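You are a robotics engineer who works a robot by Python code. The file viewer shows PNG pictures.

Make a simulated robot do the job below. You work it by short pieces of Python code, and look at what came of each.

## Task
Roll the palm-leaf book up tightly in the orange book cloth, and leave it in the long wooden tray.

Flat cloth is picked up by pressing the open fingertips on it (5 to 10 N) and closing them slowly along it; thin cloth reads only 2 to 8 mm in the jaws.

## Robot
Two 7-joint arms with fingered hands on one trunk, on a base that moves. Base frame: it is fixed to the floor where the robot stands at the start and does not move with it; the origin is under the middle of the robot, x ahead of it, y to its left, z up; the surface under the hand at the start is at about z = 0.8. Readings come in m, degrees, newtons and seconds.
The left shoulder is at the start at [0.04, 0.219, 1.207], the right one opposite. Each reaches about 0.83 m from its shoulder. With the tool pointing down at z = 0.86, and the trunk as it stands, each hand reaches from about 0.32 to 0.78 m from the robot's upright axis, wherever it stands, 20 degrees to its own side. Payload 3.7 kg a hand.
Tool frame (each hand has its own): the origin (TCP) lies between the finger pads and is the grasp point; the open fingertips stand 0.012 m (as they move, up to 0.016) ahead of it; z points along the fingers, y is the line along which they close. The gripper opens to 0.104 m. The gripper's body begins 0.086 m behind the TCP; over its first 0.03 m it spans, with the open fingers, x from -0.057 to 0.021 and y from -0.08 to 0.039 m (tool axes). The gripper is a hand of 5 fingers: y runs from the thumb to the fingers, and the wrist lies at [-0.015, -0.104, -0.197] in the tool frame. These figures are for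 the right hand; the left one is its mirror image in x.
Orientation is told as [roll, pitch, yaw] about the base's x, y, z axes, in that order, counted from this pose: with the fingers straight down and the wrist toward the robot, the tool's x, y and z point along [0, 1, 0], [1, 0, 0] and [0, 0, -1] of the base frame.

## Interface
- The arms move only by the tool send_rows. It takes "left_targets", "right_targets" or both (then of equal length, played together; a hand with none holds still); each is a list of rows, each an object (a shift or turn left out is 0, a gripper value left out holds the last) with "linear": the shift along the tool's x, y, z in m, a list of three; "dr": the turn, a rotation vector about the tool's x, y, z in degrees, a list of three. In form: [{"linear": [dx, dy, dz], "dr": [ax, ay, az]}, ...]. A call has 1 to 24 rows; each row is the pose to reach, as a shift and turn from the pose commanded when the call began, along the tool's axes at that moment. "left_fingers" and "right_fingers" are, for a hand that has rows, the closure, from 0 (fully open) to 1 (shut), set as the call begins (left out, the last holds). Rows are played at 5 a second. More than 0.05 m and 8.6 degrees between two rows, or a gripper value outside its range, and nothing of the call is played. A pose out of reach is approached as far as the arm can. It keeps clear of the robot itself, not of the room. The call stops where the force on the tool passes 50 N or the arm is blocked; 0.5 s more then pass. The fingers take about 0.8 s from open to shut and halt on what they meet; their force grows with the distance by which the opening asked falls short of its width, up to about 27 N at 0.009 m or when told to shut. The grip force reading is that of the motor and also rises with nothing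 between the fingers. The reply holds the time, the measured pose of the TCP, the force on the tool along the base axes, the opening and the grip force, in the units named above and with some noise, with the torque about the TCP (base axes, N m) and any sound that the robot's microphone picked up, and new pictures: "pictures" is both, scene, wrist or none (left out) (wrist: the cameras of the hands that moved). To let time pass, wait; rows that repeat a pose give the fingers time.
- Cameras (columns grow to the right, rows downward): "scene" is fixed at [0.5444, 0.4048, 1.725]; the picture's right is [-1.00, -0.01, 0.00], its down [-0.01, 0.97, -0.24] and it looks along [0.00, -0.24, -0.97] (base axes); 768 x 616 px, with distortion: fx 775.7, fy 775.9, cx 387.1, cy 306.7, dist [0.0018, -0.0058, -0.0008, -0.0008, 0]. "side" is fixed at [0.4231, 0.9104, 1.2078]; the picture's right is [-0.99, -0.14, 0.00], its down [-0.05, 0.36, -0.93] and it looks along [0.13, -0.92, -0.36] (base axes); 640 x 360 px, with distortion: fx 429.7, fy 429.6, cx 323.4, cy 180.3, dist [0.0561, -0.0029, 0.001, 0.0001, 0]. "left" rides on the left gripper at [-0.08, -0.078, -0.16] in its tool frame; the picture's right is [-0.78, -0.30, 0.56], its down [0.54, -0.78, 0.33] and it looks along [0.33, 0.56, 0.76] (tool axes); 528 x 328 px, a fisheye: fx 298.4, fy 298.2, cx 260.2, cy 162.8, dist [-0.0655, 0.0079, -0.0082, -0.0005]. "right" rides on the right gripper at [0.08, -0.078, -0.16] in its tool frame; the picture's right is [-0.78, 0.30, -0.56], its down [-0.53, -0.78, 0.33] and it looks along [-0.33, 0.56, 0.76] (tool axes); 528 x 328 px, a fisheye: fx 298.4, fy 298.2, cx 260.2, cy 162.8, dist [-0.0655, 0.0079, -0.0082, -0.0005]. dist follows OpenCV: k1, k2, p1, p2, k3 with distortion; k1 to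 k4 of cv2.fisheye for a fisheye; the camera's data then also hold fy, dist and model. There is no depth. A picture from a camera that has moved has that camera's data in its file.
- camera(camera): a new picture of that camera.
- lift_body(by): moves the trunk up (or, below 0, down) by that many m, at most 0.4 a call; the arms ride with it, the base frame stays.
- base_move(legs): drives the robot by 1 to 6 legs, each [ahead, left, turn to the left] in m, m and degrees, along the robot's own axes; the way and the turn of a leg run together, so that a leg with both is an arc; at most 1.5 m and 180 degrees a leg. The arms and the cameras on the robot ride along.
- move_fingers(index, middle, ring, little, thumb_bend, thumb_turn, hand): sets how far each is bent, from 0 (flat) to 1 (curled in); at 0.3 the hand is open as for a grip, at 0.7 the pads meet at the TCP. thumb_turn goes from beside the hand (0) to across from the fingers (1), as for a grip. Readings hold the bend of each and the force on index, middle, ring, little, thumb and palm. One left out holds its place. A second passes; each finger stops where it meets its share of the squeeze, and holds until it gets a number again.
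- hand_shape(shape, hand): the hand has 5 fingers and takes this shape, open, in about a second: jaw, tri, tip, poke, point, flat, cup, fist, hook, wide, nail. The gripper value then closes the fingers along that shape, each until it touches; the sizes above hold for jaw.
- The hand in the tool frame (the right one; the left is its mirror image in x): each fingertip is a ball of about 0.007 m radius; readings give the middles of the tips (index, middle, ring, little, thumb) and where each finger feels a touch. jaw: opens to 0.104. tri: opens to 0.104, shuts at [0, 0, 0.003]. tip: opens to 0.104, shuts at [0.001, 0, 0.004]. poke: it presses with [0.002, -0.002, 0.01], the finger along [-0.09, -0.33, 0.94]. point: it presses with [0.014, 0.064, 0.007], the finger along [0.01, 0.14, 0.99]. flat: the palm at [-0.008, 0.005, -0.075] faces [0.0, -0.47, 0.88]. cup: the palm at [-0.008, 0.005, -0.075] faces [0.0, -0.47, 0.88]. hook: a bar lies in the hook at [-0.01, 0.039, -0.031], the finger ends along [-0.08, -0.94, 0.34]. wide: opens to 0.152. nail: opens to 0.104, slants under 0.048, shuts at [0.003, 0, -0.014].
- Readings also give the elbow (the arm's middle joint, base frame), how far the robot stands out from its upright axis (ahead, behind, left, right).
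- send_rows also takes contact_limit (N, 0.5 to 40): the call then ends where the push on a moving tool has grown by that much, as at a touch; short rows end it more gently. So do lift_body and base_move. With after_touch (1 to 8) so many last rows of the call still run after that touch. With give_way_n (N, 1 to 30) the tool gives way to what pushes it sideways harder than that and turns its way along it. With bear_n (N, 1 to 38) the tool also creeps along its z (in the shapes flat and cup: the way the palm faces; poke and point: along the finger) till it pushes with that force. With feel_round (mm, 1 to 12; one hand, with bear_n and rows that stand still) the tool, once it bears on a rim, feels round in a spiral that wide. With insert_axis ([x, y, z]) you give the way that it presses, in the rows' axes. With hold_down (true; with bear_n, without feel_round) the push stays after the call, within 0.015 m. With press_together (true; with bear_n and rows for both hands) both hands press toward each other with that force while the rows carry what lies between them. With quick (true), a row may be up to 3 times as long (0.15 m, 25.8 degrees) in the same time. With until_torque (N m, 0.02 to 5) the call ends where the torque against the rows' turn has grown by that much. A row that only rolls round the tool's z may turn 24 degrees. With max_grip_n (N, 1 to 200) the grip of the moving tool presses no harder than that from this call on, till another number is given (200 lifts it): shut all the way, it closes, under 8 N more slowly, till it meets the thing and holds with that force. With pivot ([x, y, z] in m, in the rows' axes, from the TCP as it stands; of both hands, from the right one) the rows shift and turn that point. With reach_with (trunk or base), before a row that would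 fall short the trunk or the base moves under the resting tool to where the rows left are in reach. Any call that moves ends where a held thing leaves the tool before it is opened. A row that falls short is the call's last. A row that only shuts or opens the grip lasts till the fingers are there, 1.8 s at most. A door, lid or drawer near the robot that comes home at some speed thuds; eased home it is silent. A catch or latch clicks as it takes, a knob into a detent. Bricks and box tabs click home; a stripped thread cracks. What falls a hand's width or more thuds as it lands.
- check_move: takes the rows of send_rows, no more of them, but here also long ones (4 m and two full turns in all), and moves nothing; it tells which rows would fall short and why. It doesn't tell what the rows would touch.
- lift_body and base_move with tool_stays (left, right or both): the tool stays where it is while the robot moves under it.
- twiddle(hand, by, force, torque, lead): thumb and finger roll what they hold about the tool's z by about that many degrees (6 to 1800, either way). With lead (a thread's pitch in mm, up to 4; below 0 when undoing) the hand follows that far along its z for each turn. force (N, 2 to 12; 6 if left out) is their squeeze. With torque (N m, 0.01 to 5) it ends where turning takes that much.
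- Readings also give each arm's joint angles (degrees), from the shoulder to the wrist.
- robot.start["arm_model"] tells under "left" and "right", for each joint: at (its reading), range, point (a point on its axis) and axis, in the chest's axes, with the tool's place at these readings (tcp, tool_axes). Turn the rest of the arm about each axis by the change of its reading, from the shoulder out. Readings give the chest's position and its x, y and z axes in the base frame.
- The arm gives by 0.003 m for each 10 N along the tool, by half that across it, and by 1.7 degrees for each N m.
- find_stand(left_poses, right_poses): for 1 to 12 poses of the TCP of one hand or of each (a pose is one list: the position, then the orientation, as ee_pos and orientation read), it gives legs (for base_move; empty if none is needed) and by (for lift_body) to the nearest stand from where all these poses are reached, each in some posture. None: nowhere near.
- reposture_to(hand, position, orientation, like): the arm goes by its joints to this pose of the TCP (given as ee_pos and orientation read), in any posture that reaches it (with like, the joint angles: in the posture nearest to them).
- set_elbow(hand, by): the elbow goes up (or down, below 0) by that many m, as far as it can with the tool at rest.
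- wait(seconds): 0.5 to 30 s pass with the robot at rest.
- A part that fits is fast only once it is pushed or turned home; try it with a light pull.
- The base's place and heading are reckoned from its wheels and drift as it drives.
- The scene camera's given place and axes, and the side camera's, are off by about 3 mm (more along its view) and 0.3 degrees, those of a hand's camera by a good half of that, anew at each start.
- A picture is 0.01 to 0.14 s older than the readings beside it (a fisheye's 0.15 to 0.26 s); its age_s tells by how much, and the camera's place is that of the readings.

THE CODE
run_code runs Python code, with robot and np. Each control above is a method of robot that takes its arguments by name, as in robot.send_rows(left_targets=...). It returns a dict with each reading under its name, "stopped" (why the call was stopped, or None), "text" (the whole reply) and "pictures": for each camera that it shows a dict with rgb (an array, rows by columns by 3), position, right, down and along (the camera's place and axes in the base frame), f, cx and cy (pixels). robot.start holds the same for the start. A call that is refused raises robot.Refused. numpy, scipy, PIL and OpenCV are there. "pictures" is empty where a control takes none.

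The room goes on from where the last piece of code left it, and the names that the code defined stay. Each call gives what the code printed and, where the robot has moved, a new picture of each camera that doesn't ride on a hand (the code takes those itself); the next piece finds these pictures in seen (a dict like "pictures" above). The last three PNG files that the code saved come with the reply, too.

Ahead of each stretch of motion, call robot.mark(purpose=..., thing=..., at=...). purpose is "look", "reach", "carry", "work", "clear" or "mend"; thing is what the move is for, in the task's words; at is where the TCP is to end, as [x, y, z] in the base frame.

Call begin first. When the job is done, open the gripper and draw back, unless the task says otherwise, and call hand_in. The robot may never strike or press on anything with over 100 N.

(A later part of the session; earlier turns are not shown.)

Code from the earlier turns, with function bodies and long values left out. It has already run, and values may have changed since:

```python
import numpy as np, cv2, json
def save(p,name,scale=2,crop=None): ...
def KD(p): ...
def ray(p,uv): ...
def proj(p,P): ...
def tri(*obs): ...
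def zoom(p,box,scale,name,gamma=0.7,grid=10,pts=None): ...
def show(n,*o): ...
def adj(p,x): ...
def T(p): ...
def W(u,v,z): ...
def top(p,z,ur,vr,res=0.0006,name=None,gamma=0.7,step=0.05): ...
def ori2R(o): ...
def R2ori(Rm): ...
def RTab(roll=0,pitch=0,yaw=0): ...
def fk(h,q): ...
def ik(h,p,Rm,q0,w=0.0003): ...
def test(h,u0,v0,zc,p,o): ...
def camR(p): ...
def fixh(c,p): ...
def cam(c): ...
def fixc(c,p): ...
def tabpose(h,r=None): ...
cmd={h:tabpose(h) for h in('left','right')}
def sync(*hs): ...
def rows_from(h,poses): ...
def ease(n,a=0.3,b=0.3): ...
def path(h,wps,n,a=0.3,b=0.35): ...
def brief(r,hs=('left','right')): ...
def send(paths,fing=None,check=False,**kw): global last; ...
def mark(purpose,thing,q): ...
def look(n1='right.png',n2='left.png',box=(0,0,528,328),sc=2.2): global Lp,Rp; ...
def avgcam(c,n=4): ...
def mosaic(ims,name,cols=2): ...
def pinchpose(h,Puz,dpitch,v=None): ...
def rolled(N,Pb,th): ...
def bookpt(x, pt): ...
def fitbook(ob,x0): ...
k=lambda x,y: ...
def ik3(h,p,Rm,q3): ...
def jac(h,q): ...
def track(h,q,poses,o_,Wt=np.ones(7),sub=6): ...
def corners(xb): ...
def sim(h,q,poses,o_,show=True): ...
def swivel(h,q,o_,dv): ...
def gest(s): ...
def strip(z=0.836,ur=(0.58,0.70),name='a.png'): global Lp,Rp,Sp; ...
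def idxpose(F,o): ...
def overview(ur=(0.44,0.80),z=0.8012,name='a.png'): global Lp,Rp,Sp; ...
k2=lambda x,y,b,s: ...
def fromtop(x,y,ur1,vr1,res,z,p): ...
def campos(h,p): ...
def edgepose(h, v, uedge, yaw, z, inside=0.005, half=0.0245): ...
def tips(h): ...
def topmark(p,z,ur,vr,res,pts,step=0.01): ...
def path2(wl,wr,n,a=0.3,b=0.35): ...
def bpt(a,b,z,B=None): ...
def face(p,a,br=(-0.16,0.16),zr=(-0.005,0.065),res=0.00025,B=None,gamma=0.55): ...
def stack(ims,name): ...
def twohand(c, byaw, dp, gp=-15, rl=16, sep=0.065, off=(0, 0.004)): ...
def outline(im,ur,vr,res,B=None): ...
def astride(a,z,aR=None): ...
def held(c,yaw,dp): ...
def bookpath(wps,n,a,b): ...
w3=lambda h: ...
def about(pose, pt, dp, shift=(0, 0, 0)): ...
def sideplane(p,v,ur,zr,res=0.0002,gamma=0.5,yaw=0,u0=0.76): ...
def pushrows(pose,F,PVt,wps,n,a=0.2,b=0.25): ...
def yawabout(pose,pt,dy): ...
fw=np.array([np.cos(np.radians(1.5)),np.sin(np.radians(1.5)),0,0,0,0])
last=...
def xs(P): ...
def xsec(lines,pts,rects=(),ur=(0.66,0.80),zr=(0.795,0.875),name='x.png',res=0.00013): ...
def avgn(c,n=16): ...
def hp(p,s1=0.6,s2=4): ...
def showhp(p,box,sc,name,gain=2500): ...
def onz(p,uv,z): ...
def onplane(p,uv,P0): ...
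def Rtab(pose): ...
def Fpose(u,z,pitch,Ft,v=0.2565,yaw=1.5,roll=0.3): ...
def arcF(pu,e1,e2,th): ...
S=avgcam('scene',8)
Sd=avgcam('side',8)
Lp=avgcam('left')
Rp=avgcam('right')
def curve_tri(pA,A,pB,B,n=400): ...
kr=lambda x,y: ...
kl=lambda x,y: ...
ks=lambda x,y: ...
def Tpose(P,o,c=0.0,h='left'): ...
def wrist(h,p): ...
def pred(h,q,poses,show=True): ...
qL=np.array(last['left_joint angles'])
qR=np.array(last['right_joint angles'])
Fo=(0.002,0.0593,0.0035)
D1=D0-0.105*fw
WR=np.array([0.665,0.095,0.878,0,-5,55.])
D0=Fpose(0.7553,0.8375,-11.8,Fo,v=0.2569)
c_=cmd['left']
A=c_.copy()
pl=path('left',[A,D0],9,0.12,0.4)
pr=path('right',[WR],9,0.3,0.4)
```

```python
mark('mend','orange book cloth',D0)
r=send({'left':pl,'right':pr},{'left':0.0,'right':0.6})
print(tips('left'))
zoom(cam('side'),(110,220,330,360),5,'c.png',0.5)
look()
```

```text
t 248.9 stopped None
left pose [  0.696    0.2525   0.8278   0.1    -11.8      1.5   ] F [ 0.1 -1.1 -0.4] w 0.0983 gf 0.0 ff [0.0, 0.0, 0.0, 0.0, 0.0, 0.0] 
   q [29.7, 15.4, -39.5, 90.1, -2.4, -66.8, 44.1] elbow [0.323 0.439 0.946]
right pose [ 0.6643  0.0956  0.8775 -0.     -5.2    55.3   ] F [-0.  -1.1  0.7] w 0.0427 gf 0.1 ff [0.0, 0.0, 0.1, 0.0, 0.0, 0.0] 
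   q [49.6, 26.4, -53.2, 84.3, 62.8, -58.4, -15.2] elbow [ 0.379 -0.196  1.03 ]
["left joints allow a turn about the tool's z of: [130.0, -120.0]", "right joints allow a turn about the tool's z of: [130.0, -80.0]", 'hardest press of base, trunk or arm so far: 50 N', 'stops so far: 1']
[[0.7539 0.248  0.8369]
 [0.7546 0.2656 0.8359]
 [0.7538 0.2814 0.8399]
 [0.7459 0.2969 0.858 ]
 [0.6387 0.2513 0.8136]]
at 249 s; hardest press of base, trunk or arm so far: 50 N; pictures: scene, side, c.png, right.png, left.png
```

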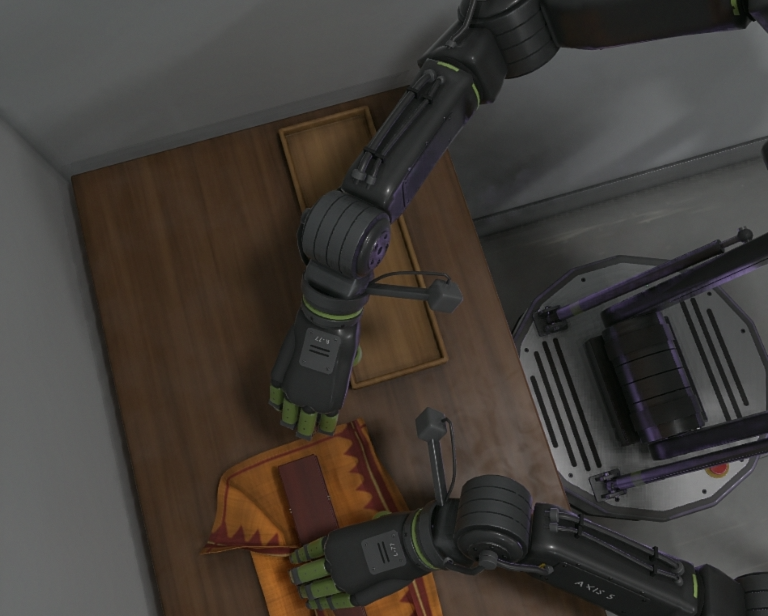

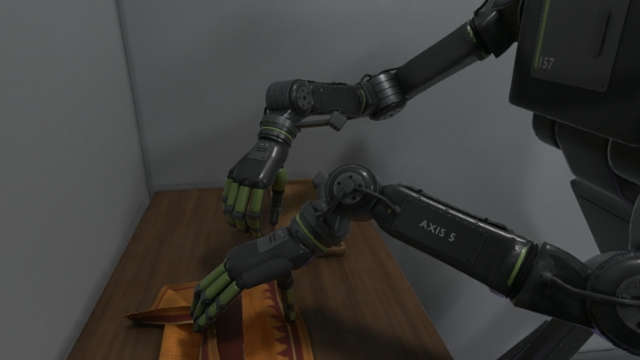

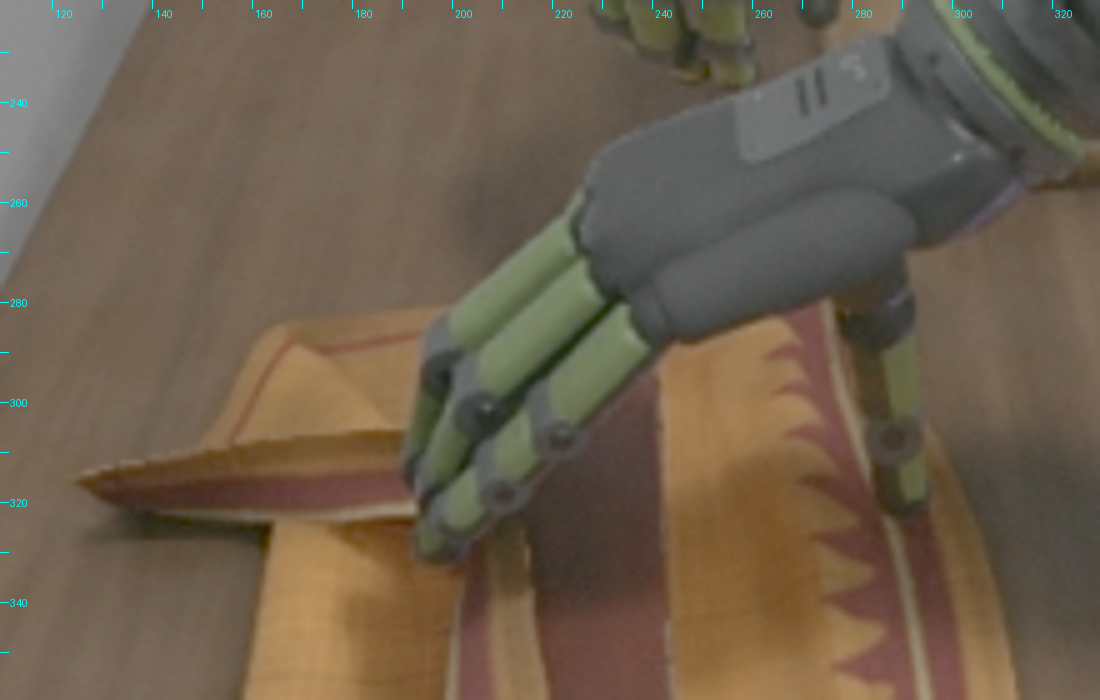

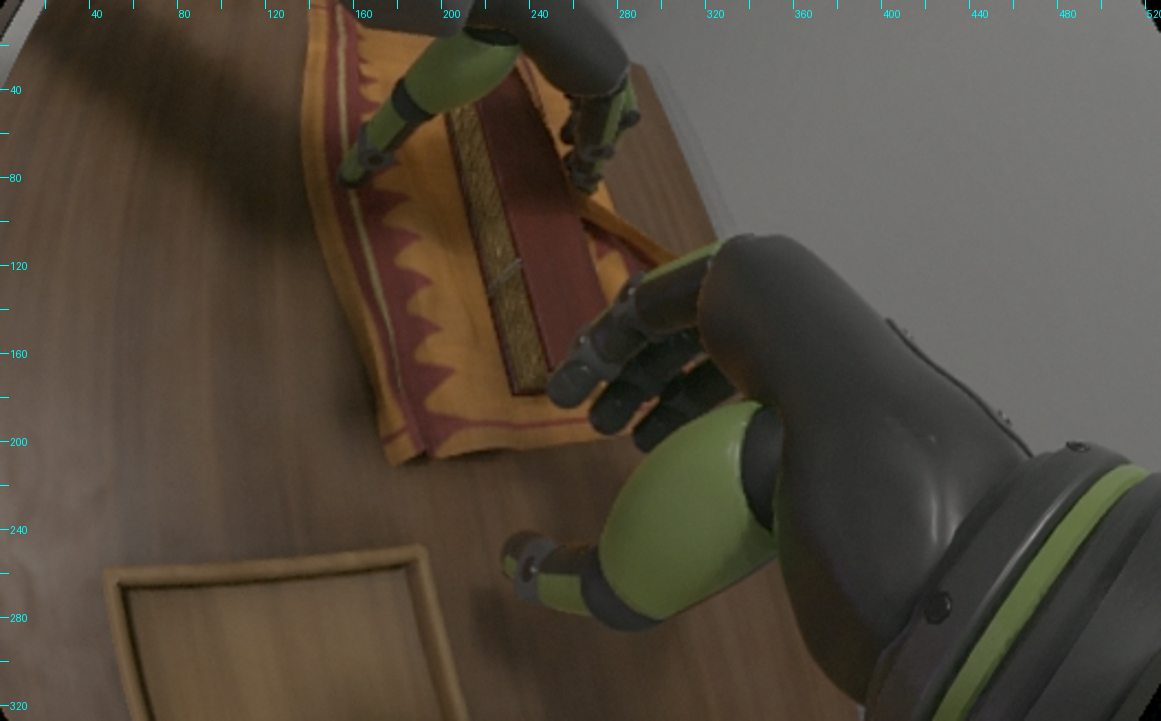

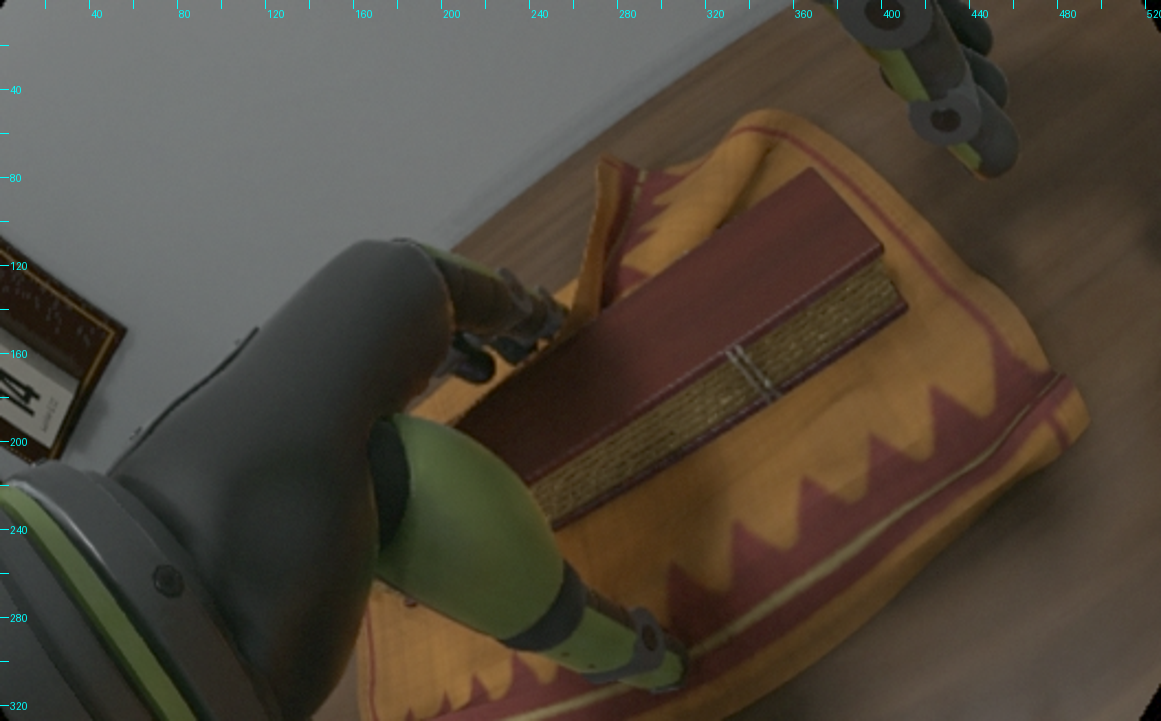

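```python
sync('left');t=tips('left');F=t[:2].mean(0)
P_=about(cmd['left'],F,-1.3,0.0008*fw[:3])
mark('mend','orange book cloth',P_-0.128*fw)
r=send({'left':np.array([P_]*3)},bear_n=3);sync('left');print(tips('left'),last['left_bend'])
```

```text
t 250.2 stopped None
left pose [  0.698    0.253    0.8246   0.2    -12.9      1.3   ] F [ 0.2  1.1 -0.3] w 0.0983 gf 0.1 ff [0.0, 0.1, 0.1, 0.0, 0.1, 0.0] 
   q [29.1, 15.3, -39.7, 89.4, -3.9, -65.0, 44.9] elbow [0.32  0.442 0.946]
["left joints allow a turn about the tool's z of: [140.0, -80.0]", 'hardest press of base, trunk or arm so far: 50 N', 'stops so far: 1']
[[0.7557 0.2483 0.8348]
 [0.7564 0.266  0.8339]
 [0.7556 0.2817 0.8378]
 [0.7474 0.2972 0.8559]
 [0.6393 0.2517 0.8098]] [0.3, 0.3, 0.3, 0.3, 0.34, 0.97]
at 250 s; hardest press of base, trunk or arm so far: 50 N; pictures: scene, side
```

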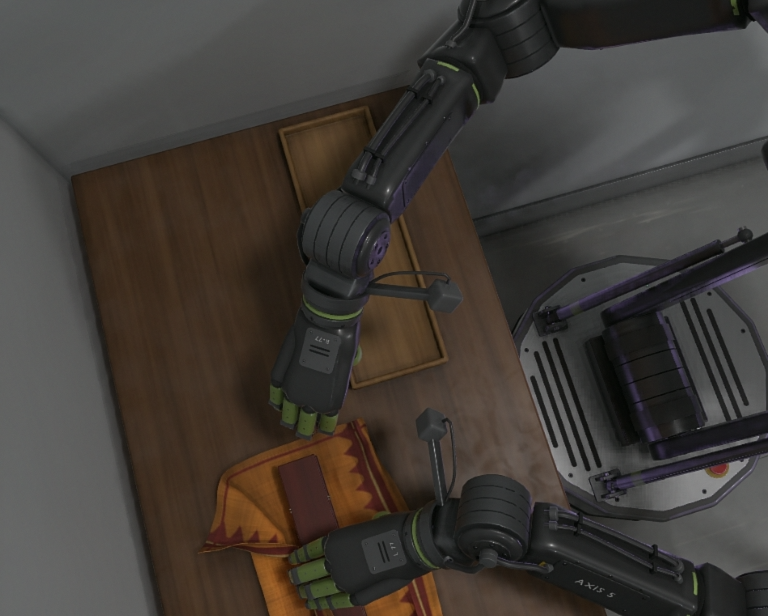

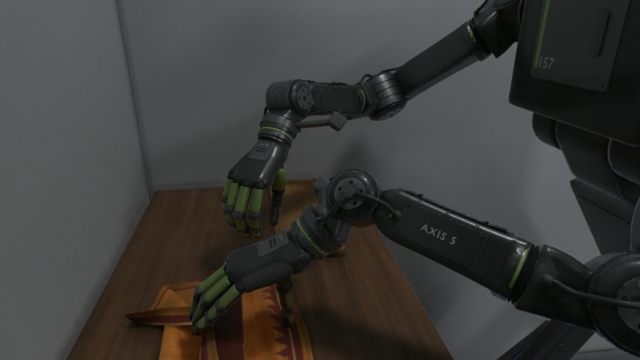

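```python
t=tips('left');F=t[:2].mean(0)
P_=about(cmd['left'],F,-0.8,(0,0,-0.0005))
e_=ease(15,0.35,0.3)
rows=np.array([P_]*3+[P_-0.128*s*fw for s in e_])
r=send({'left':rows},bear_n=3);sync('left');print(tips('left'),last['left_bend'])
zoom(cam('side'),(180,220,420,360),5,'c.png',0.5)
look()
```

```text
t 254.3 stopped None
left pose [  0.5717   0.2499   0.823    0.3    -13.8      1.5   ] F [1.7 0.6 6.6] w 0.099 gf 0.1 ff [0.0, 0.0, 0.0, 0.1, 0.3, 0.0] 
   q [11.2, 20.4, -41.3, 114.9, -14.6, -74.4, 49.2] elbow [0.23  0.469 0.915]
["left joints allow a turn about the tool's z of: [260.0, -60.0]", 'hardest press of base, trunk or arm so far: 50 N', 'stops so far: 1']
[[0.6299 0.2456 0.8338]
 [0.6299 0.2631 0.8332]
 [0.629  0.2789 0.8372]
 [0.6205 0.2942 0.8551]
 [0.5131 0.2487 0.8076]] [0.31, 0.3, 0.3, 0.3, 0.17, 0.98]
at 255 s; hardest press of base, trunk or arm so far: 50 N; pictures: scene, side, c.png, right.png, left.png
```

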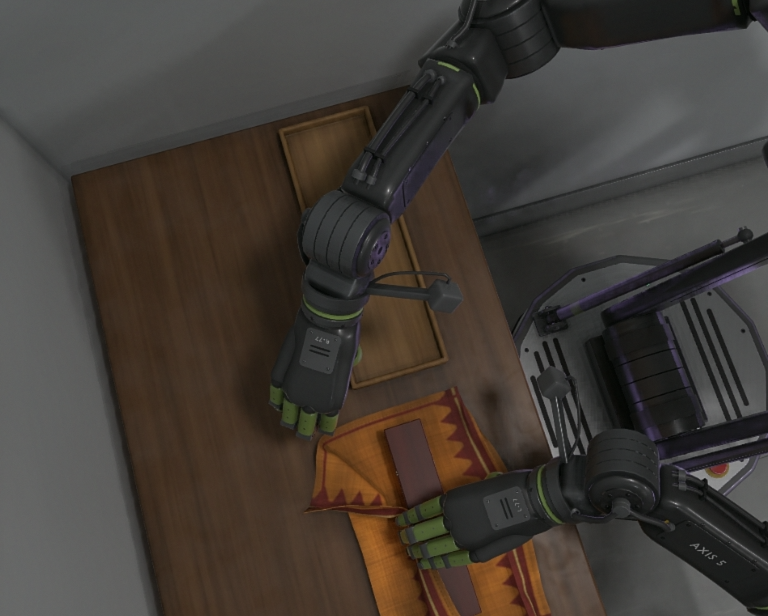

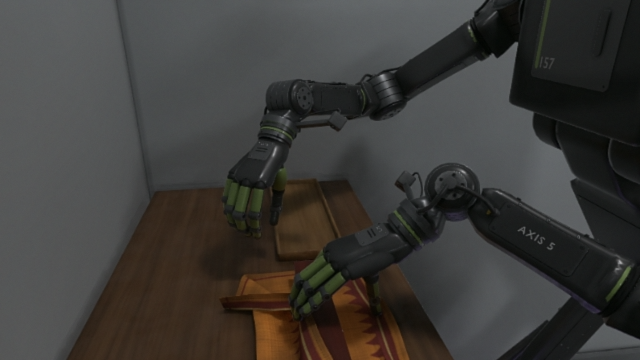

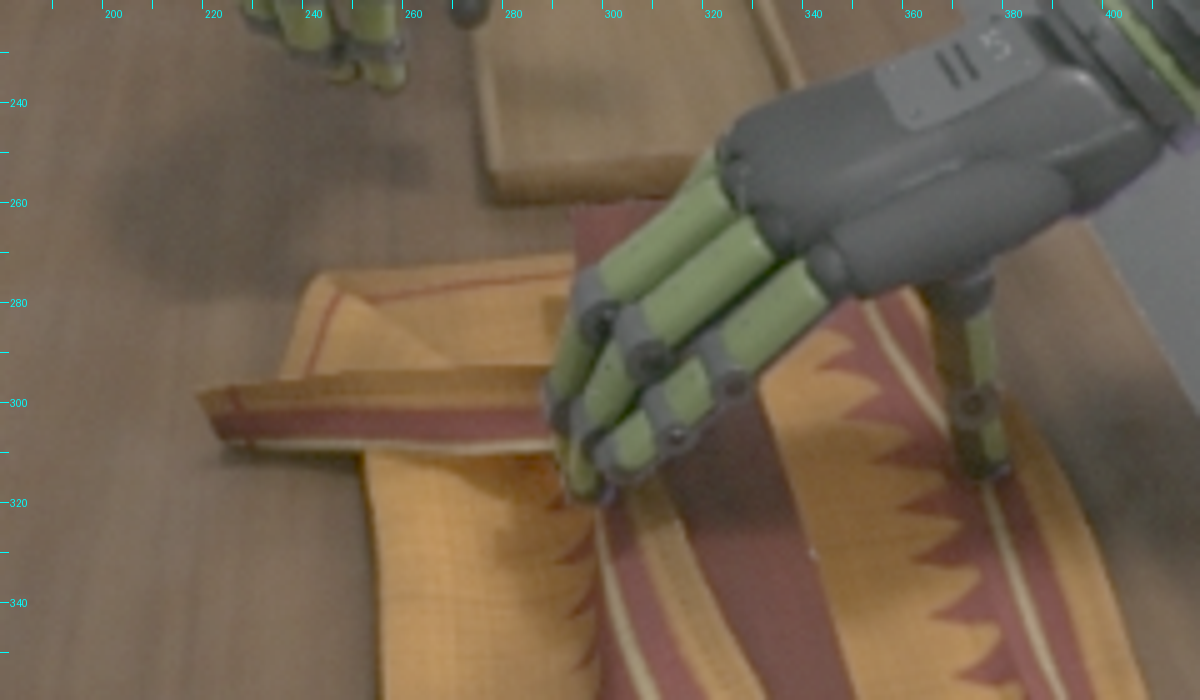

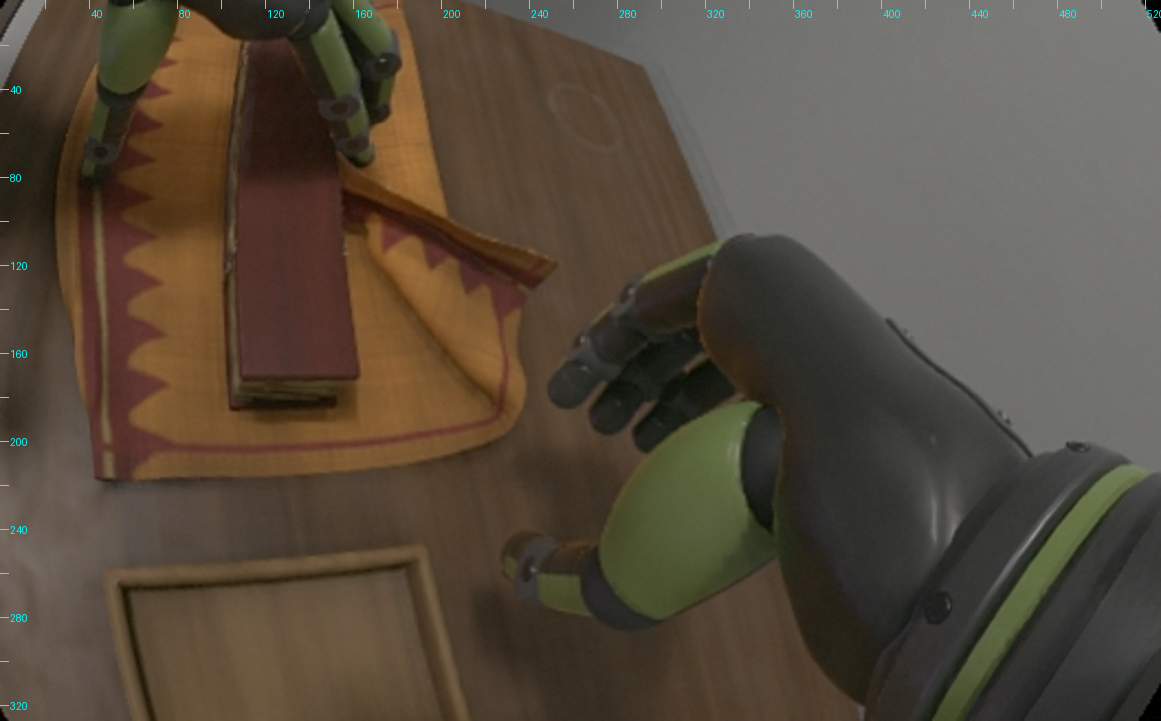

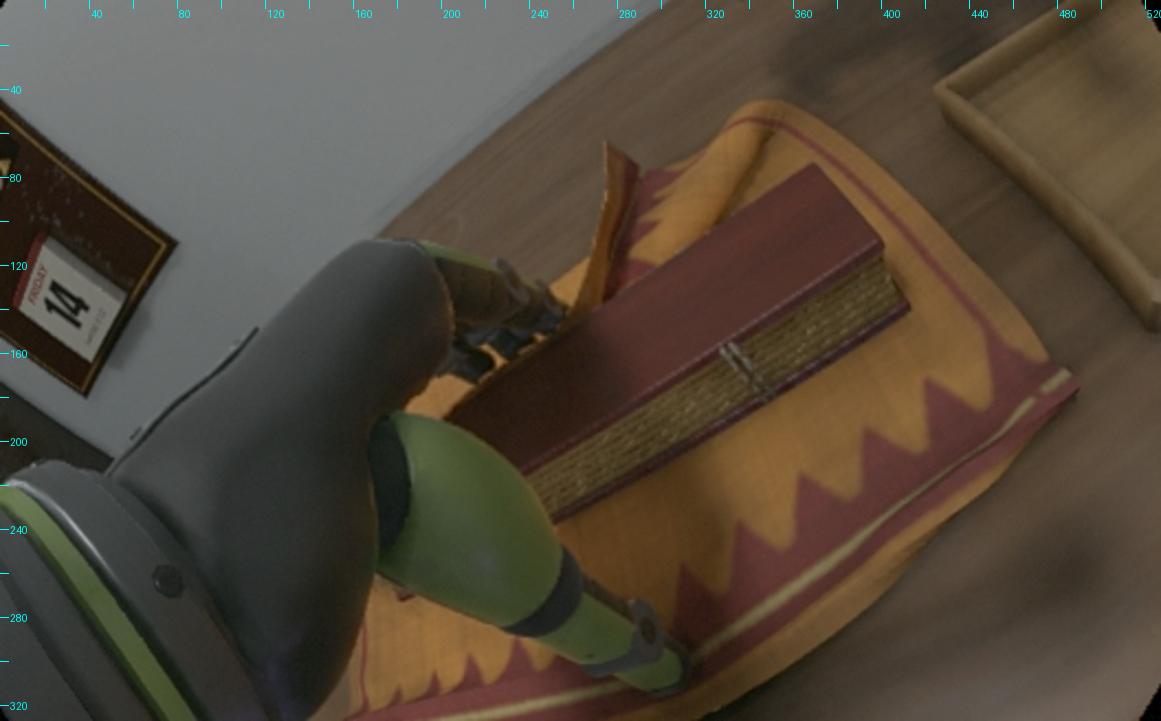

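```python
S=avgcam('scene',6); Sd=avgcam('side',6);Lp=avgcam('left');Rp=avgcam('right')
zoom(S,(280,370,570,616),4.2,'a.png',0.7)
zoom(Rp,(120,40,280,200),7,'right.png',0.6)
zoom(Sd,(205,250,345,360),8,'c.png',0.5)
```

```text
at 255 s; hardest press of base, trunk or arm so far: 50 N; pictures: a.png, right.png, c.png
```

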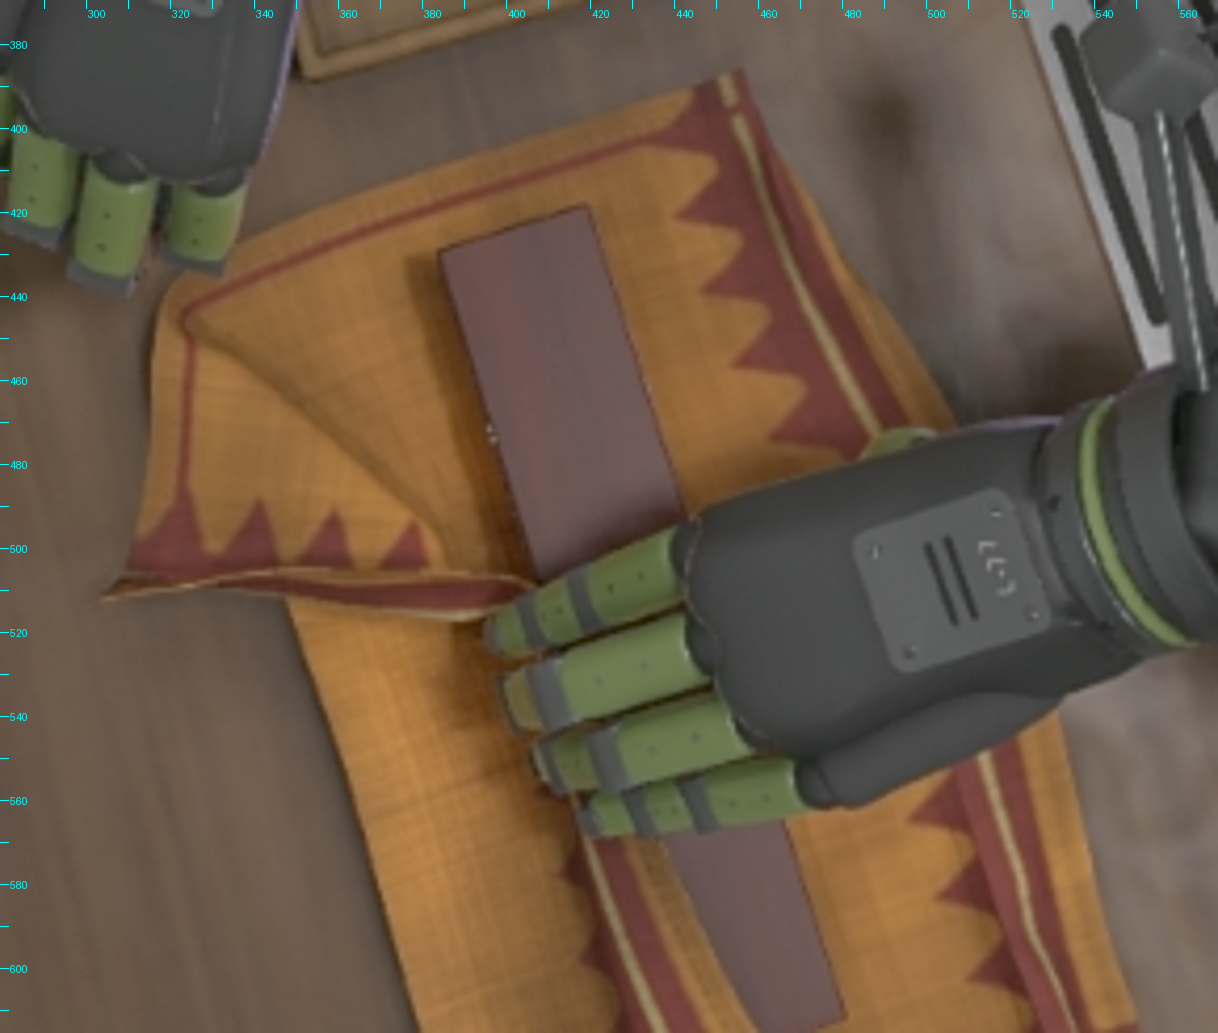

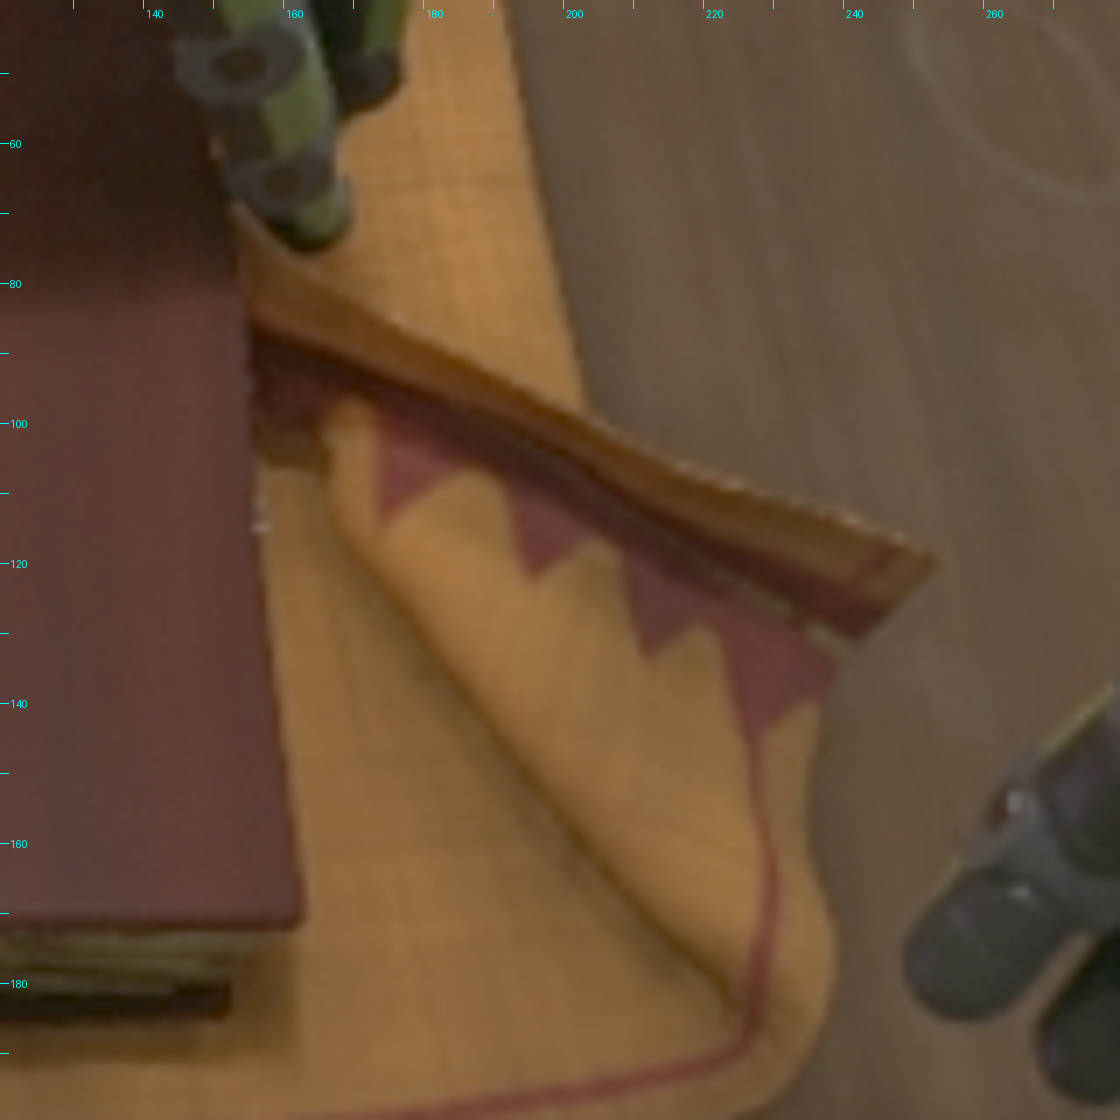

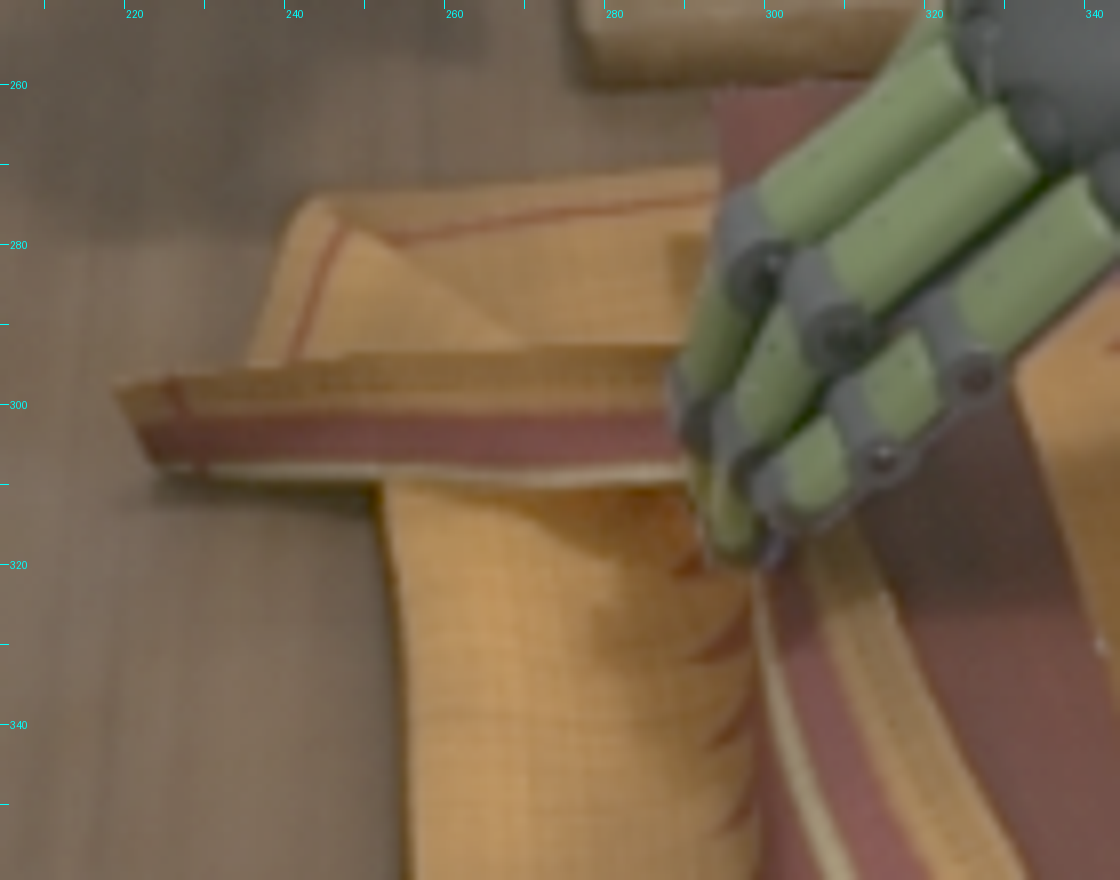

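```python
kr=lambda x,y:k2(x,y,(120,40),7);ks=lambda x,y:k2(x,y,(205,250),8);kS=lambda x,y:k2(x,y,(280,370),4.2)
Redge=[kr(*a_) for a_ in [(240,210),(300,262),(400,320),(500,372),(600,422),(700,475),(800,502),(940,560)]]
Sedge=[ks(*a_) for a_ in [(660,345),(550,347),(450,350),(350,356),(250,368),(115,386)]]
Cedge=[kS(*a_) for a_ in [(535,585),(490,575),(400,572),(300,568),(240,572),(170,585),(103,600)]]
print('side/R');print(curve_tri(Sd,Sedge,Rp,Redge));print('side/S');print(curve_tri(Sd,Sedge,S,Cedge))
for nm,obs in dict(bfr=((S,kS(440,252)),(Rp,kr(303,920)),(Sd,ks(714,88))),corner=((S,kS(103,600)),(Rp,kr(940,560)),(Sd,ks(115,386)))).items():
    X,e=tri(*obs);print(nm,T(X),e)
for a_ in ((440,252),(588,206),(848,1018),(680,500)): print(onz(S,kS(*a_),0.8335))
print('left hem edge');print(curve_tri(Sd,[ks(*a_) for a_ in [(895,620),(950,740),(1025,875)]],S,[kS(*a_) for a_ in [(660,840),(690,905),(725,975),(760,1030)]]))
print(curve_tri(Sd,[ks(*a_) for a_ in [(762,600),(785,720),(840,875)]],S,[kS(*a_) for a_ in [(585,840),(610,905),(640,975),(662,1030)]]))
```

```text
side/R
[[  0.6419   0.2286   0.8375   0.0002  46.    ]
 [  0.6608   0.2224   0.835    0.      82.    ]
 [  0.6782   0.217    0.8326   0.     114.    ]
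 [  0.6958   0.2127   0.8305   0.     144.    ]
 [  0.7133   0.2111   0.829    0.0002 170.    ]
 [  0.7359   0.2081   0.8251   0.0028 199.    ]]
side/S
[[  0.6417   0.2239   0.8342   0.0002  32.    ]
 [  0.6607   0.2178   0.8317   0.      66.    ]
 [  0.6784   0.2116   0.8288   0.0002  98.    ]
 [  0.6961   0.207    0.8265   0.     129.    ]
 [  0.7137   0.2046   0.8245   0.0002 159.    ]
 [  0.7374   0.2028   0.8224   0.0006 199.    ]]
bfr [0.6234 0.1431 0.8356] [0.0027, 0.0028, 0.0007]
corner [0.7364 0.2056 0.8248] [0.0028, 0.003, 0.001]
[0.6245 0.1405 0.8335]
[0.5822 0.1401 0.8335]
[0.579  0.3583 0.8335]
[0.5816 0.2219 0.8335]
left hem edge
[[  0.612    0.307    0.8394   0.      18.    ]
 [  0.6076   0.3332   0.8389   0.     118.    ]
 [  0.601    0.3547   0.8329   0.0014 199.    ]]
[[  0.6315   0.2969   0.8376   0.0002   0.    ]
 [  0.63     0.312    0.8272   0.      55.    ]
 [  0.626    0.346    0.8287   0.     191.    ]]
at 255 s; hardest press of base, trunk or arm so far: 50 N; pictures: none, as the robot has not moved
```

```python
o_=T(last['chest position']);qL=np.array(last['left_joint angles']);qR=np.array(last['right_joint angles'])
print(T(last['left_elbow']),jac('left',qL)[3][3]+o_)
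Fm=(0.002,0.0285,0.004)  # closure 0.6
LA=Fpose(0.619,0.850,2,Fm,v=0.312,yaw=0,roll=-7)
for dv in (-0.05,-0.07):
    q_=swivel('left',qL,o_,dv)
    pred('left',q_,[LA,LA+[-0.02,0,-0.008,0,0,0],[0.603,0.312,0.824,-12,-5,0],[0.64,0.312,0.89,-12,-8,0],[0.69,0.312,0.825,-12,-10,0],Tpose((0.515,0.345,0.809),(-10,-15,0)),Tpose((0.45,0.345,0.809),(-10,-15,0)),Tpose((0.425,0.345,0.788),(-10,-25,0))])
RP=np.array([0.689,0.212,0.823,0,0,78.])
pred('right',qR,[RP+[0,-0.03,0.04,0,0,-8],RP,[0.675,0.185,0.875,3,0,50],[0.63,0.166,0.865,8,0,20],[0.60,0.166,0.848,8,-10,15]])
```

```text
[0.2298 0.4689 0.9154] [0.2261 0.4676 0.918 ]
  swivel left [  4.  10. -30. 115. -18. -71.  36.] [0.19  0.416 0.899]
l [ 0.591  0.311  0.855 -7.     2.     0.   ] q [ 15.  16. -17. 112.  14. -86.  25.] el [0.252 0.453 0.921] wr [0.493 0.349 1.052] cam [0.519 0.251 1.026]
l [ 0.571  0.311  0.847 -7.     2.     0.   ] q [ 11.  17. -17. 115.  13. -85.  26.] el [0.232 0.456 0.916] wr [0.473 0.349 1.044] cam [0.499 0.251 1.018]
l [  0.603   0.312   0.824 -12.     -5.      0.   ] q [  9.  17. -14. 108.  16. -69.  24.] el [0.218 0.457 0.913] wr [0.483 0.368 1.004] cam [0.51  0.267 0.99 ]
l [  0.64    0.312   0.89  -12.     -8.      0.   ] q [ 18.  17. -14. 109.  17. -75.  24.] el [0.266 0.455 0.927] wr [0.511 0.368 1.063] cam [0.539 0.267 1.051]
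l [  0.69    0.312   0.825 -12.    -10.      0.   ] q [ 20.  14. -16.  91.  16. -58.  20.] el [0.278 0.441 0.928] wr [0.555 0.368 0.994] cam [0.583 0.267 0.982]
l [  0.572   0.345   0.827 -10.    -15.      0.   ] q [ -4.  21. -10. 117.  12. -56.  23.] el [0.151 0.481 0.914] wr [0.422 0.394 0.985] cam [0.453 0.294 0.972]
l [  0.507   0.345   0.827 -10.    -15.      0.   ] q [-17.  22.  -8. 128.  10. -54.  24.] el [0.085 0.487 0.924] wr [0.357 0.394 0.985] cam [0.388 0.294 0.972]
l [  0.478   0.345   0.816 -10.    -25.      0.   ] q [-30.  19.  -6. 128.   2. -33.  23.] el [0.019 0.471 0.941] wr [0.303 0.394 0.945] cam [0.335 0.294 0.938]
  swivel left [  2.   7. -27. 115. -19. -69.  31.] [0.179 0.397 0.895]
l [ 0.591  0.311  0.855 -7.     2.     0.   ] q [ 14.  12. -13. 112.  12. -87.  21.] el [0.248 0.431 0.914] wr [0.493 0.349 1.052] cam [0.519 0.251 1.026]
l [ 0.571  0.311  0.847 -7.     2.     0.   ] q [ 10.  13. -13. 115.  11. -86.  21.] el [0.227 0.435 0.909] wr [0.473 0.349 1.044] cam [0.499 0.251 1.018]
l [  0.603   0.312   0.824 -12.     -5.      0.   ] q [  8.  13. -11. 108.  14. -70.  19.] el [0.214 0.436 0.906] wr [0.483 0.368 1.004] cam [0.51  0.267 0.99 ]
l [  0.64    0.312   0.89  -12.     -8.      0.   ] q [ 17.  12. -10. 109.  16. -77.  19.] el [0.263 0.434 0.92 ] wr [0.511 0.368 1.063] cam [0.539 0.267 1.051]
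l [  0.69    0.312   0.825 -12.    -10.      0.   ] q [ 19.  11. -12.  91.  15. -59.  15.] el [0.275 0.423 0.923] wr [0.555 0.368 0.994] cam [0.583 0.267 0.982]
l [  0.572   0.345   0.827 -10.    -15.      0.   ] q [ -5.  17.  -7. 117.  13. -57.  17.] el [0.146 0.459 0.906] wr [0.422 0.394 0.985] cam [0.453 0.294 0.972]
l [  0.507   0.345   0.827 -10.    -15.      0.   ] q [-18.  17.  -5. 128.  11. -55.  18.] el [0.08  0.463 0.916] wr [0.357 0.394 0.985] cam [0.388 0.294 0.972]
l [  0.478   0.345   0.816 -10.    -25.      0.   ] q [-30.  15.  -4. 128.   6. -33.  16.] el [0.015 0.453 0.937] wr [0.303 0.394 0.945] cam [0.335 0.294 0.938]
r [ 0.689  0.182  0.863  0.     0.    70.   ] q [ 59.   7. -58.  56.  70. -62. -36.] el [ 0.43  -0.094  1.057] wr [0.668 0.079 1.06 ] cam [0.587 0.136 1.023]
r [ 0.689  0.212  0.823  0.     0.    78.   ] q [ 60.  -2. -57.  38.  75. -60. -54.] el [ 0.432 -0.041  1.061] wr [0.682 0.107 1.02 ] cam [0.595 0.152 0.983]
r [ 0.675  0.185  0.875  3.     0.    50.   ] q [ 56.  12. -60.  71.  56. -61.  -2.] el [ 0.42  -0.117  1.045] wr [0.628 0.089 1.071] cam [0.57  0.171 1.039]
r [ 0.63   0.166  0.865  8.     0.    20.   ] q [ 46.  17. -58.  92.  30. -70.  42.] el [ 0.381 -0.146  1.003] wr [0.547 0.091 1.058] cam [0.537 0.193 1.035]
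r [  0.6     0.166   0.848   8.    -10.     15.   ] q [ 36.  20. -60. 103.  10. -66.  54.] el [ 0.338 -0.162  0.969] wr [0.48 0.09 1.02] cam [0.483 0.194 1.001]
at 255 s; hardest press of base, trunk or arm so far: 50 N; pictures: none, as the robot has not moved
```

```python
LA=Fpose(0.6190,0.8455,0,Fo,v=0.311,yaw=0,roll=-6)
mark('mend','hem of the orange book cloth',LA)
last=robot.set_elbow(hand='left',by=-0.021);brief(last,['left']);sync('left')
pl=path('left',[Fpose(0.633,0.847,-9,Fo,v=0.2555,yaw=1.5,roll=0),Fpose(0.631,0.856,-3,Fo,v=0.283,yaw=0.7,roll=-3),Fpose(0.623,0.8535,0,Fo,v=0.308,yaw=0,roll=-6),LA],12,0.25,0.4)
RP=np.array([0.689,0.2105,0.823,0,0,78.])
pr=path('right',[[0.684,0.175,0.872,0,-1,72],[0.689,0.207,0.850,0,0,78],RP],12,0.35,0.4)
send({'left':pl,'right':pr},check=True)
pred('left',np.array(last['left_joint angles']),pl[[3,7,11]])
```

```text
t 255.5 stopped None
left pose [  0.5715   0.2496   0.822    0.4    -13.8      1.4   ] F [ 1.3 -0.1  5.4] w 0.1006 gf 0.1 ff [0.1, 0.0, 0.0, 0.1, 0.3, 0.1] 
   q [4.2, 11.3, -31.3, 114.9, -17.9, -70.9, 37.1] elbow [0.194 0.422 0.899]
['hardest press of base, trunk or arm so far: 50 N', 'stops so far: 1']
left max step 0.010636861951501647 2.6559811012031647
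right max step 0.018592888551086602 3.850474206965012
every row is in reach
left fingertips at the last pose, as now bent (base frame): [[0.498, 0.475, 0.844], [0.493, 0.491, 0.841], [0.489, 0.506, 0.843], [0.481, 0.523, 0.86], [0.379, 0.443, 0.847]]
right fingertips at the last pose, as now bent (base frame): [[0.584, 0.436, 0.82], [0.601, 0.437, 0.821], [0.618, 0.439, 0.824], [0.632, 0.442, 0.836], [0.596, 0.379, 0.82]]
l [ 0.574  0.257  0.847 -0.521 -7.147  1.397] q [ 10.  10. -28. 116.  -8. -81.  32.] el [0.224 0.418 0.905] wr [0.446 0.27  1.029] cam [0.478 0.176 0.997]
l [ 0.568  0.296  0.857 -4.994 -0.894  0.23 ] q [ 11.  15. -20. 118.   8. -86.  27.] el [0.23  0.446 0.913] wr [0.461 0.328 1.05 ] cam [0.488 0.23  1.022]
l [ 0.56   0.309  0.849 -6.     0.     0.   ] q [  9.  17. -17. 119.  11. -84.  26.] el [0.218 0.457 0.913] wr [0.456 0.345 1.044] cam [0.482 0.247 1.017]
at 256 s; hardest press of base, trunk or arm so far: 50 N; pictures: scene, side
```

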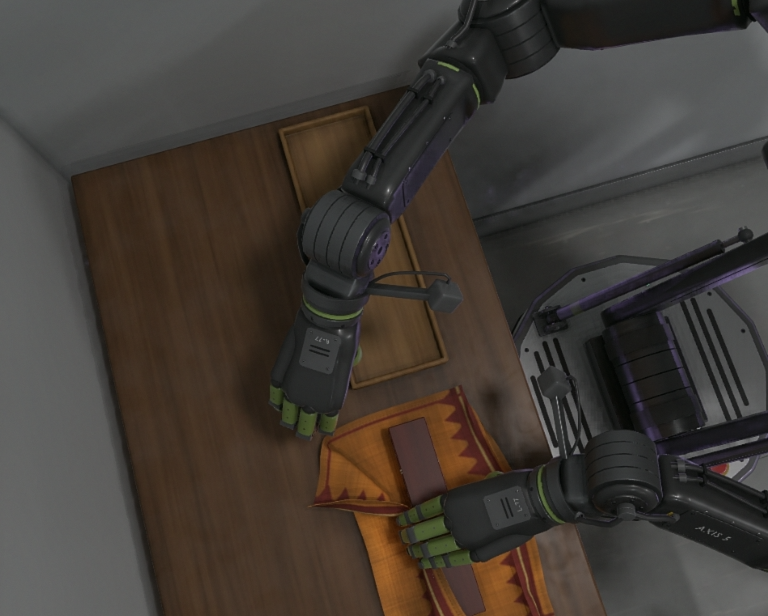

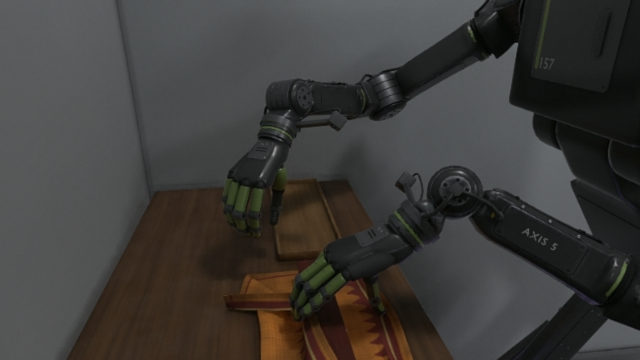

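```python
S=avgcam('scene',6); Sd=avgcam('side',6);Lp=avgcam('left');Rp=avgcam('right')
top(S,0.8335,(0.45,0.78),(0.09,0.39),0.0003,'a.png',step=0.02)
zoom(Rp,(110,40,270,200),7,'right.png',0.6)
zoom(Sd,(205,250,345,360),8,'c.png',0.5)
```

```text
at 256 s; hardest press of base, trunk or arm so far: 50 N; pictures: a.png, right.png, c.png
```

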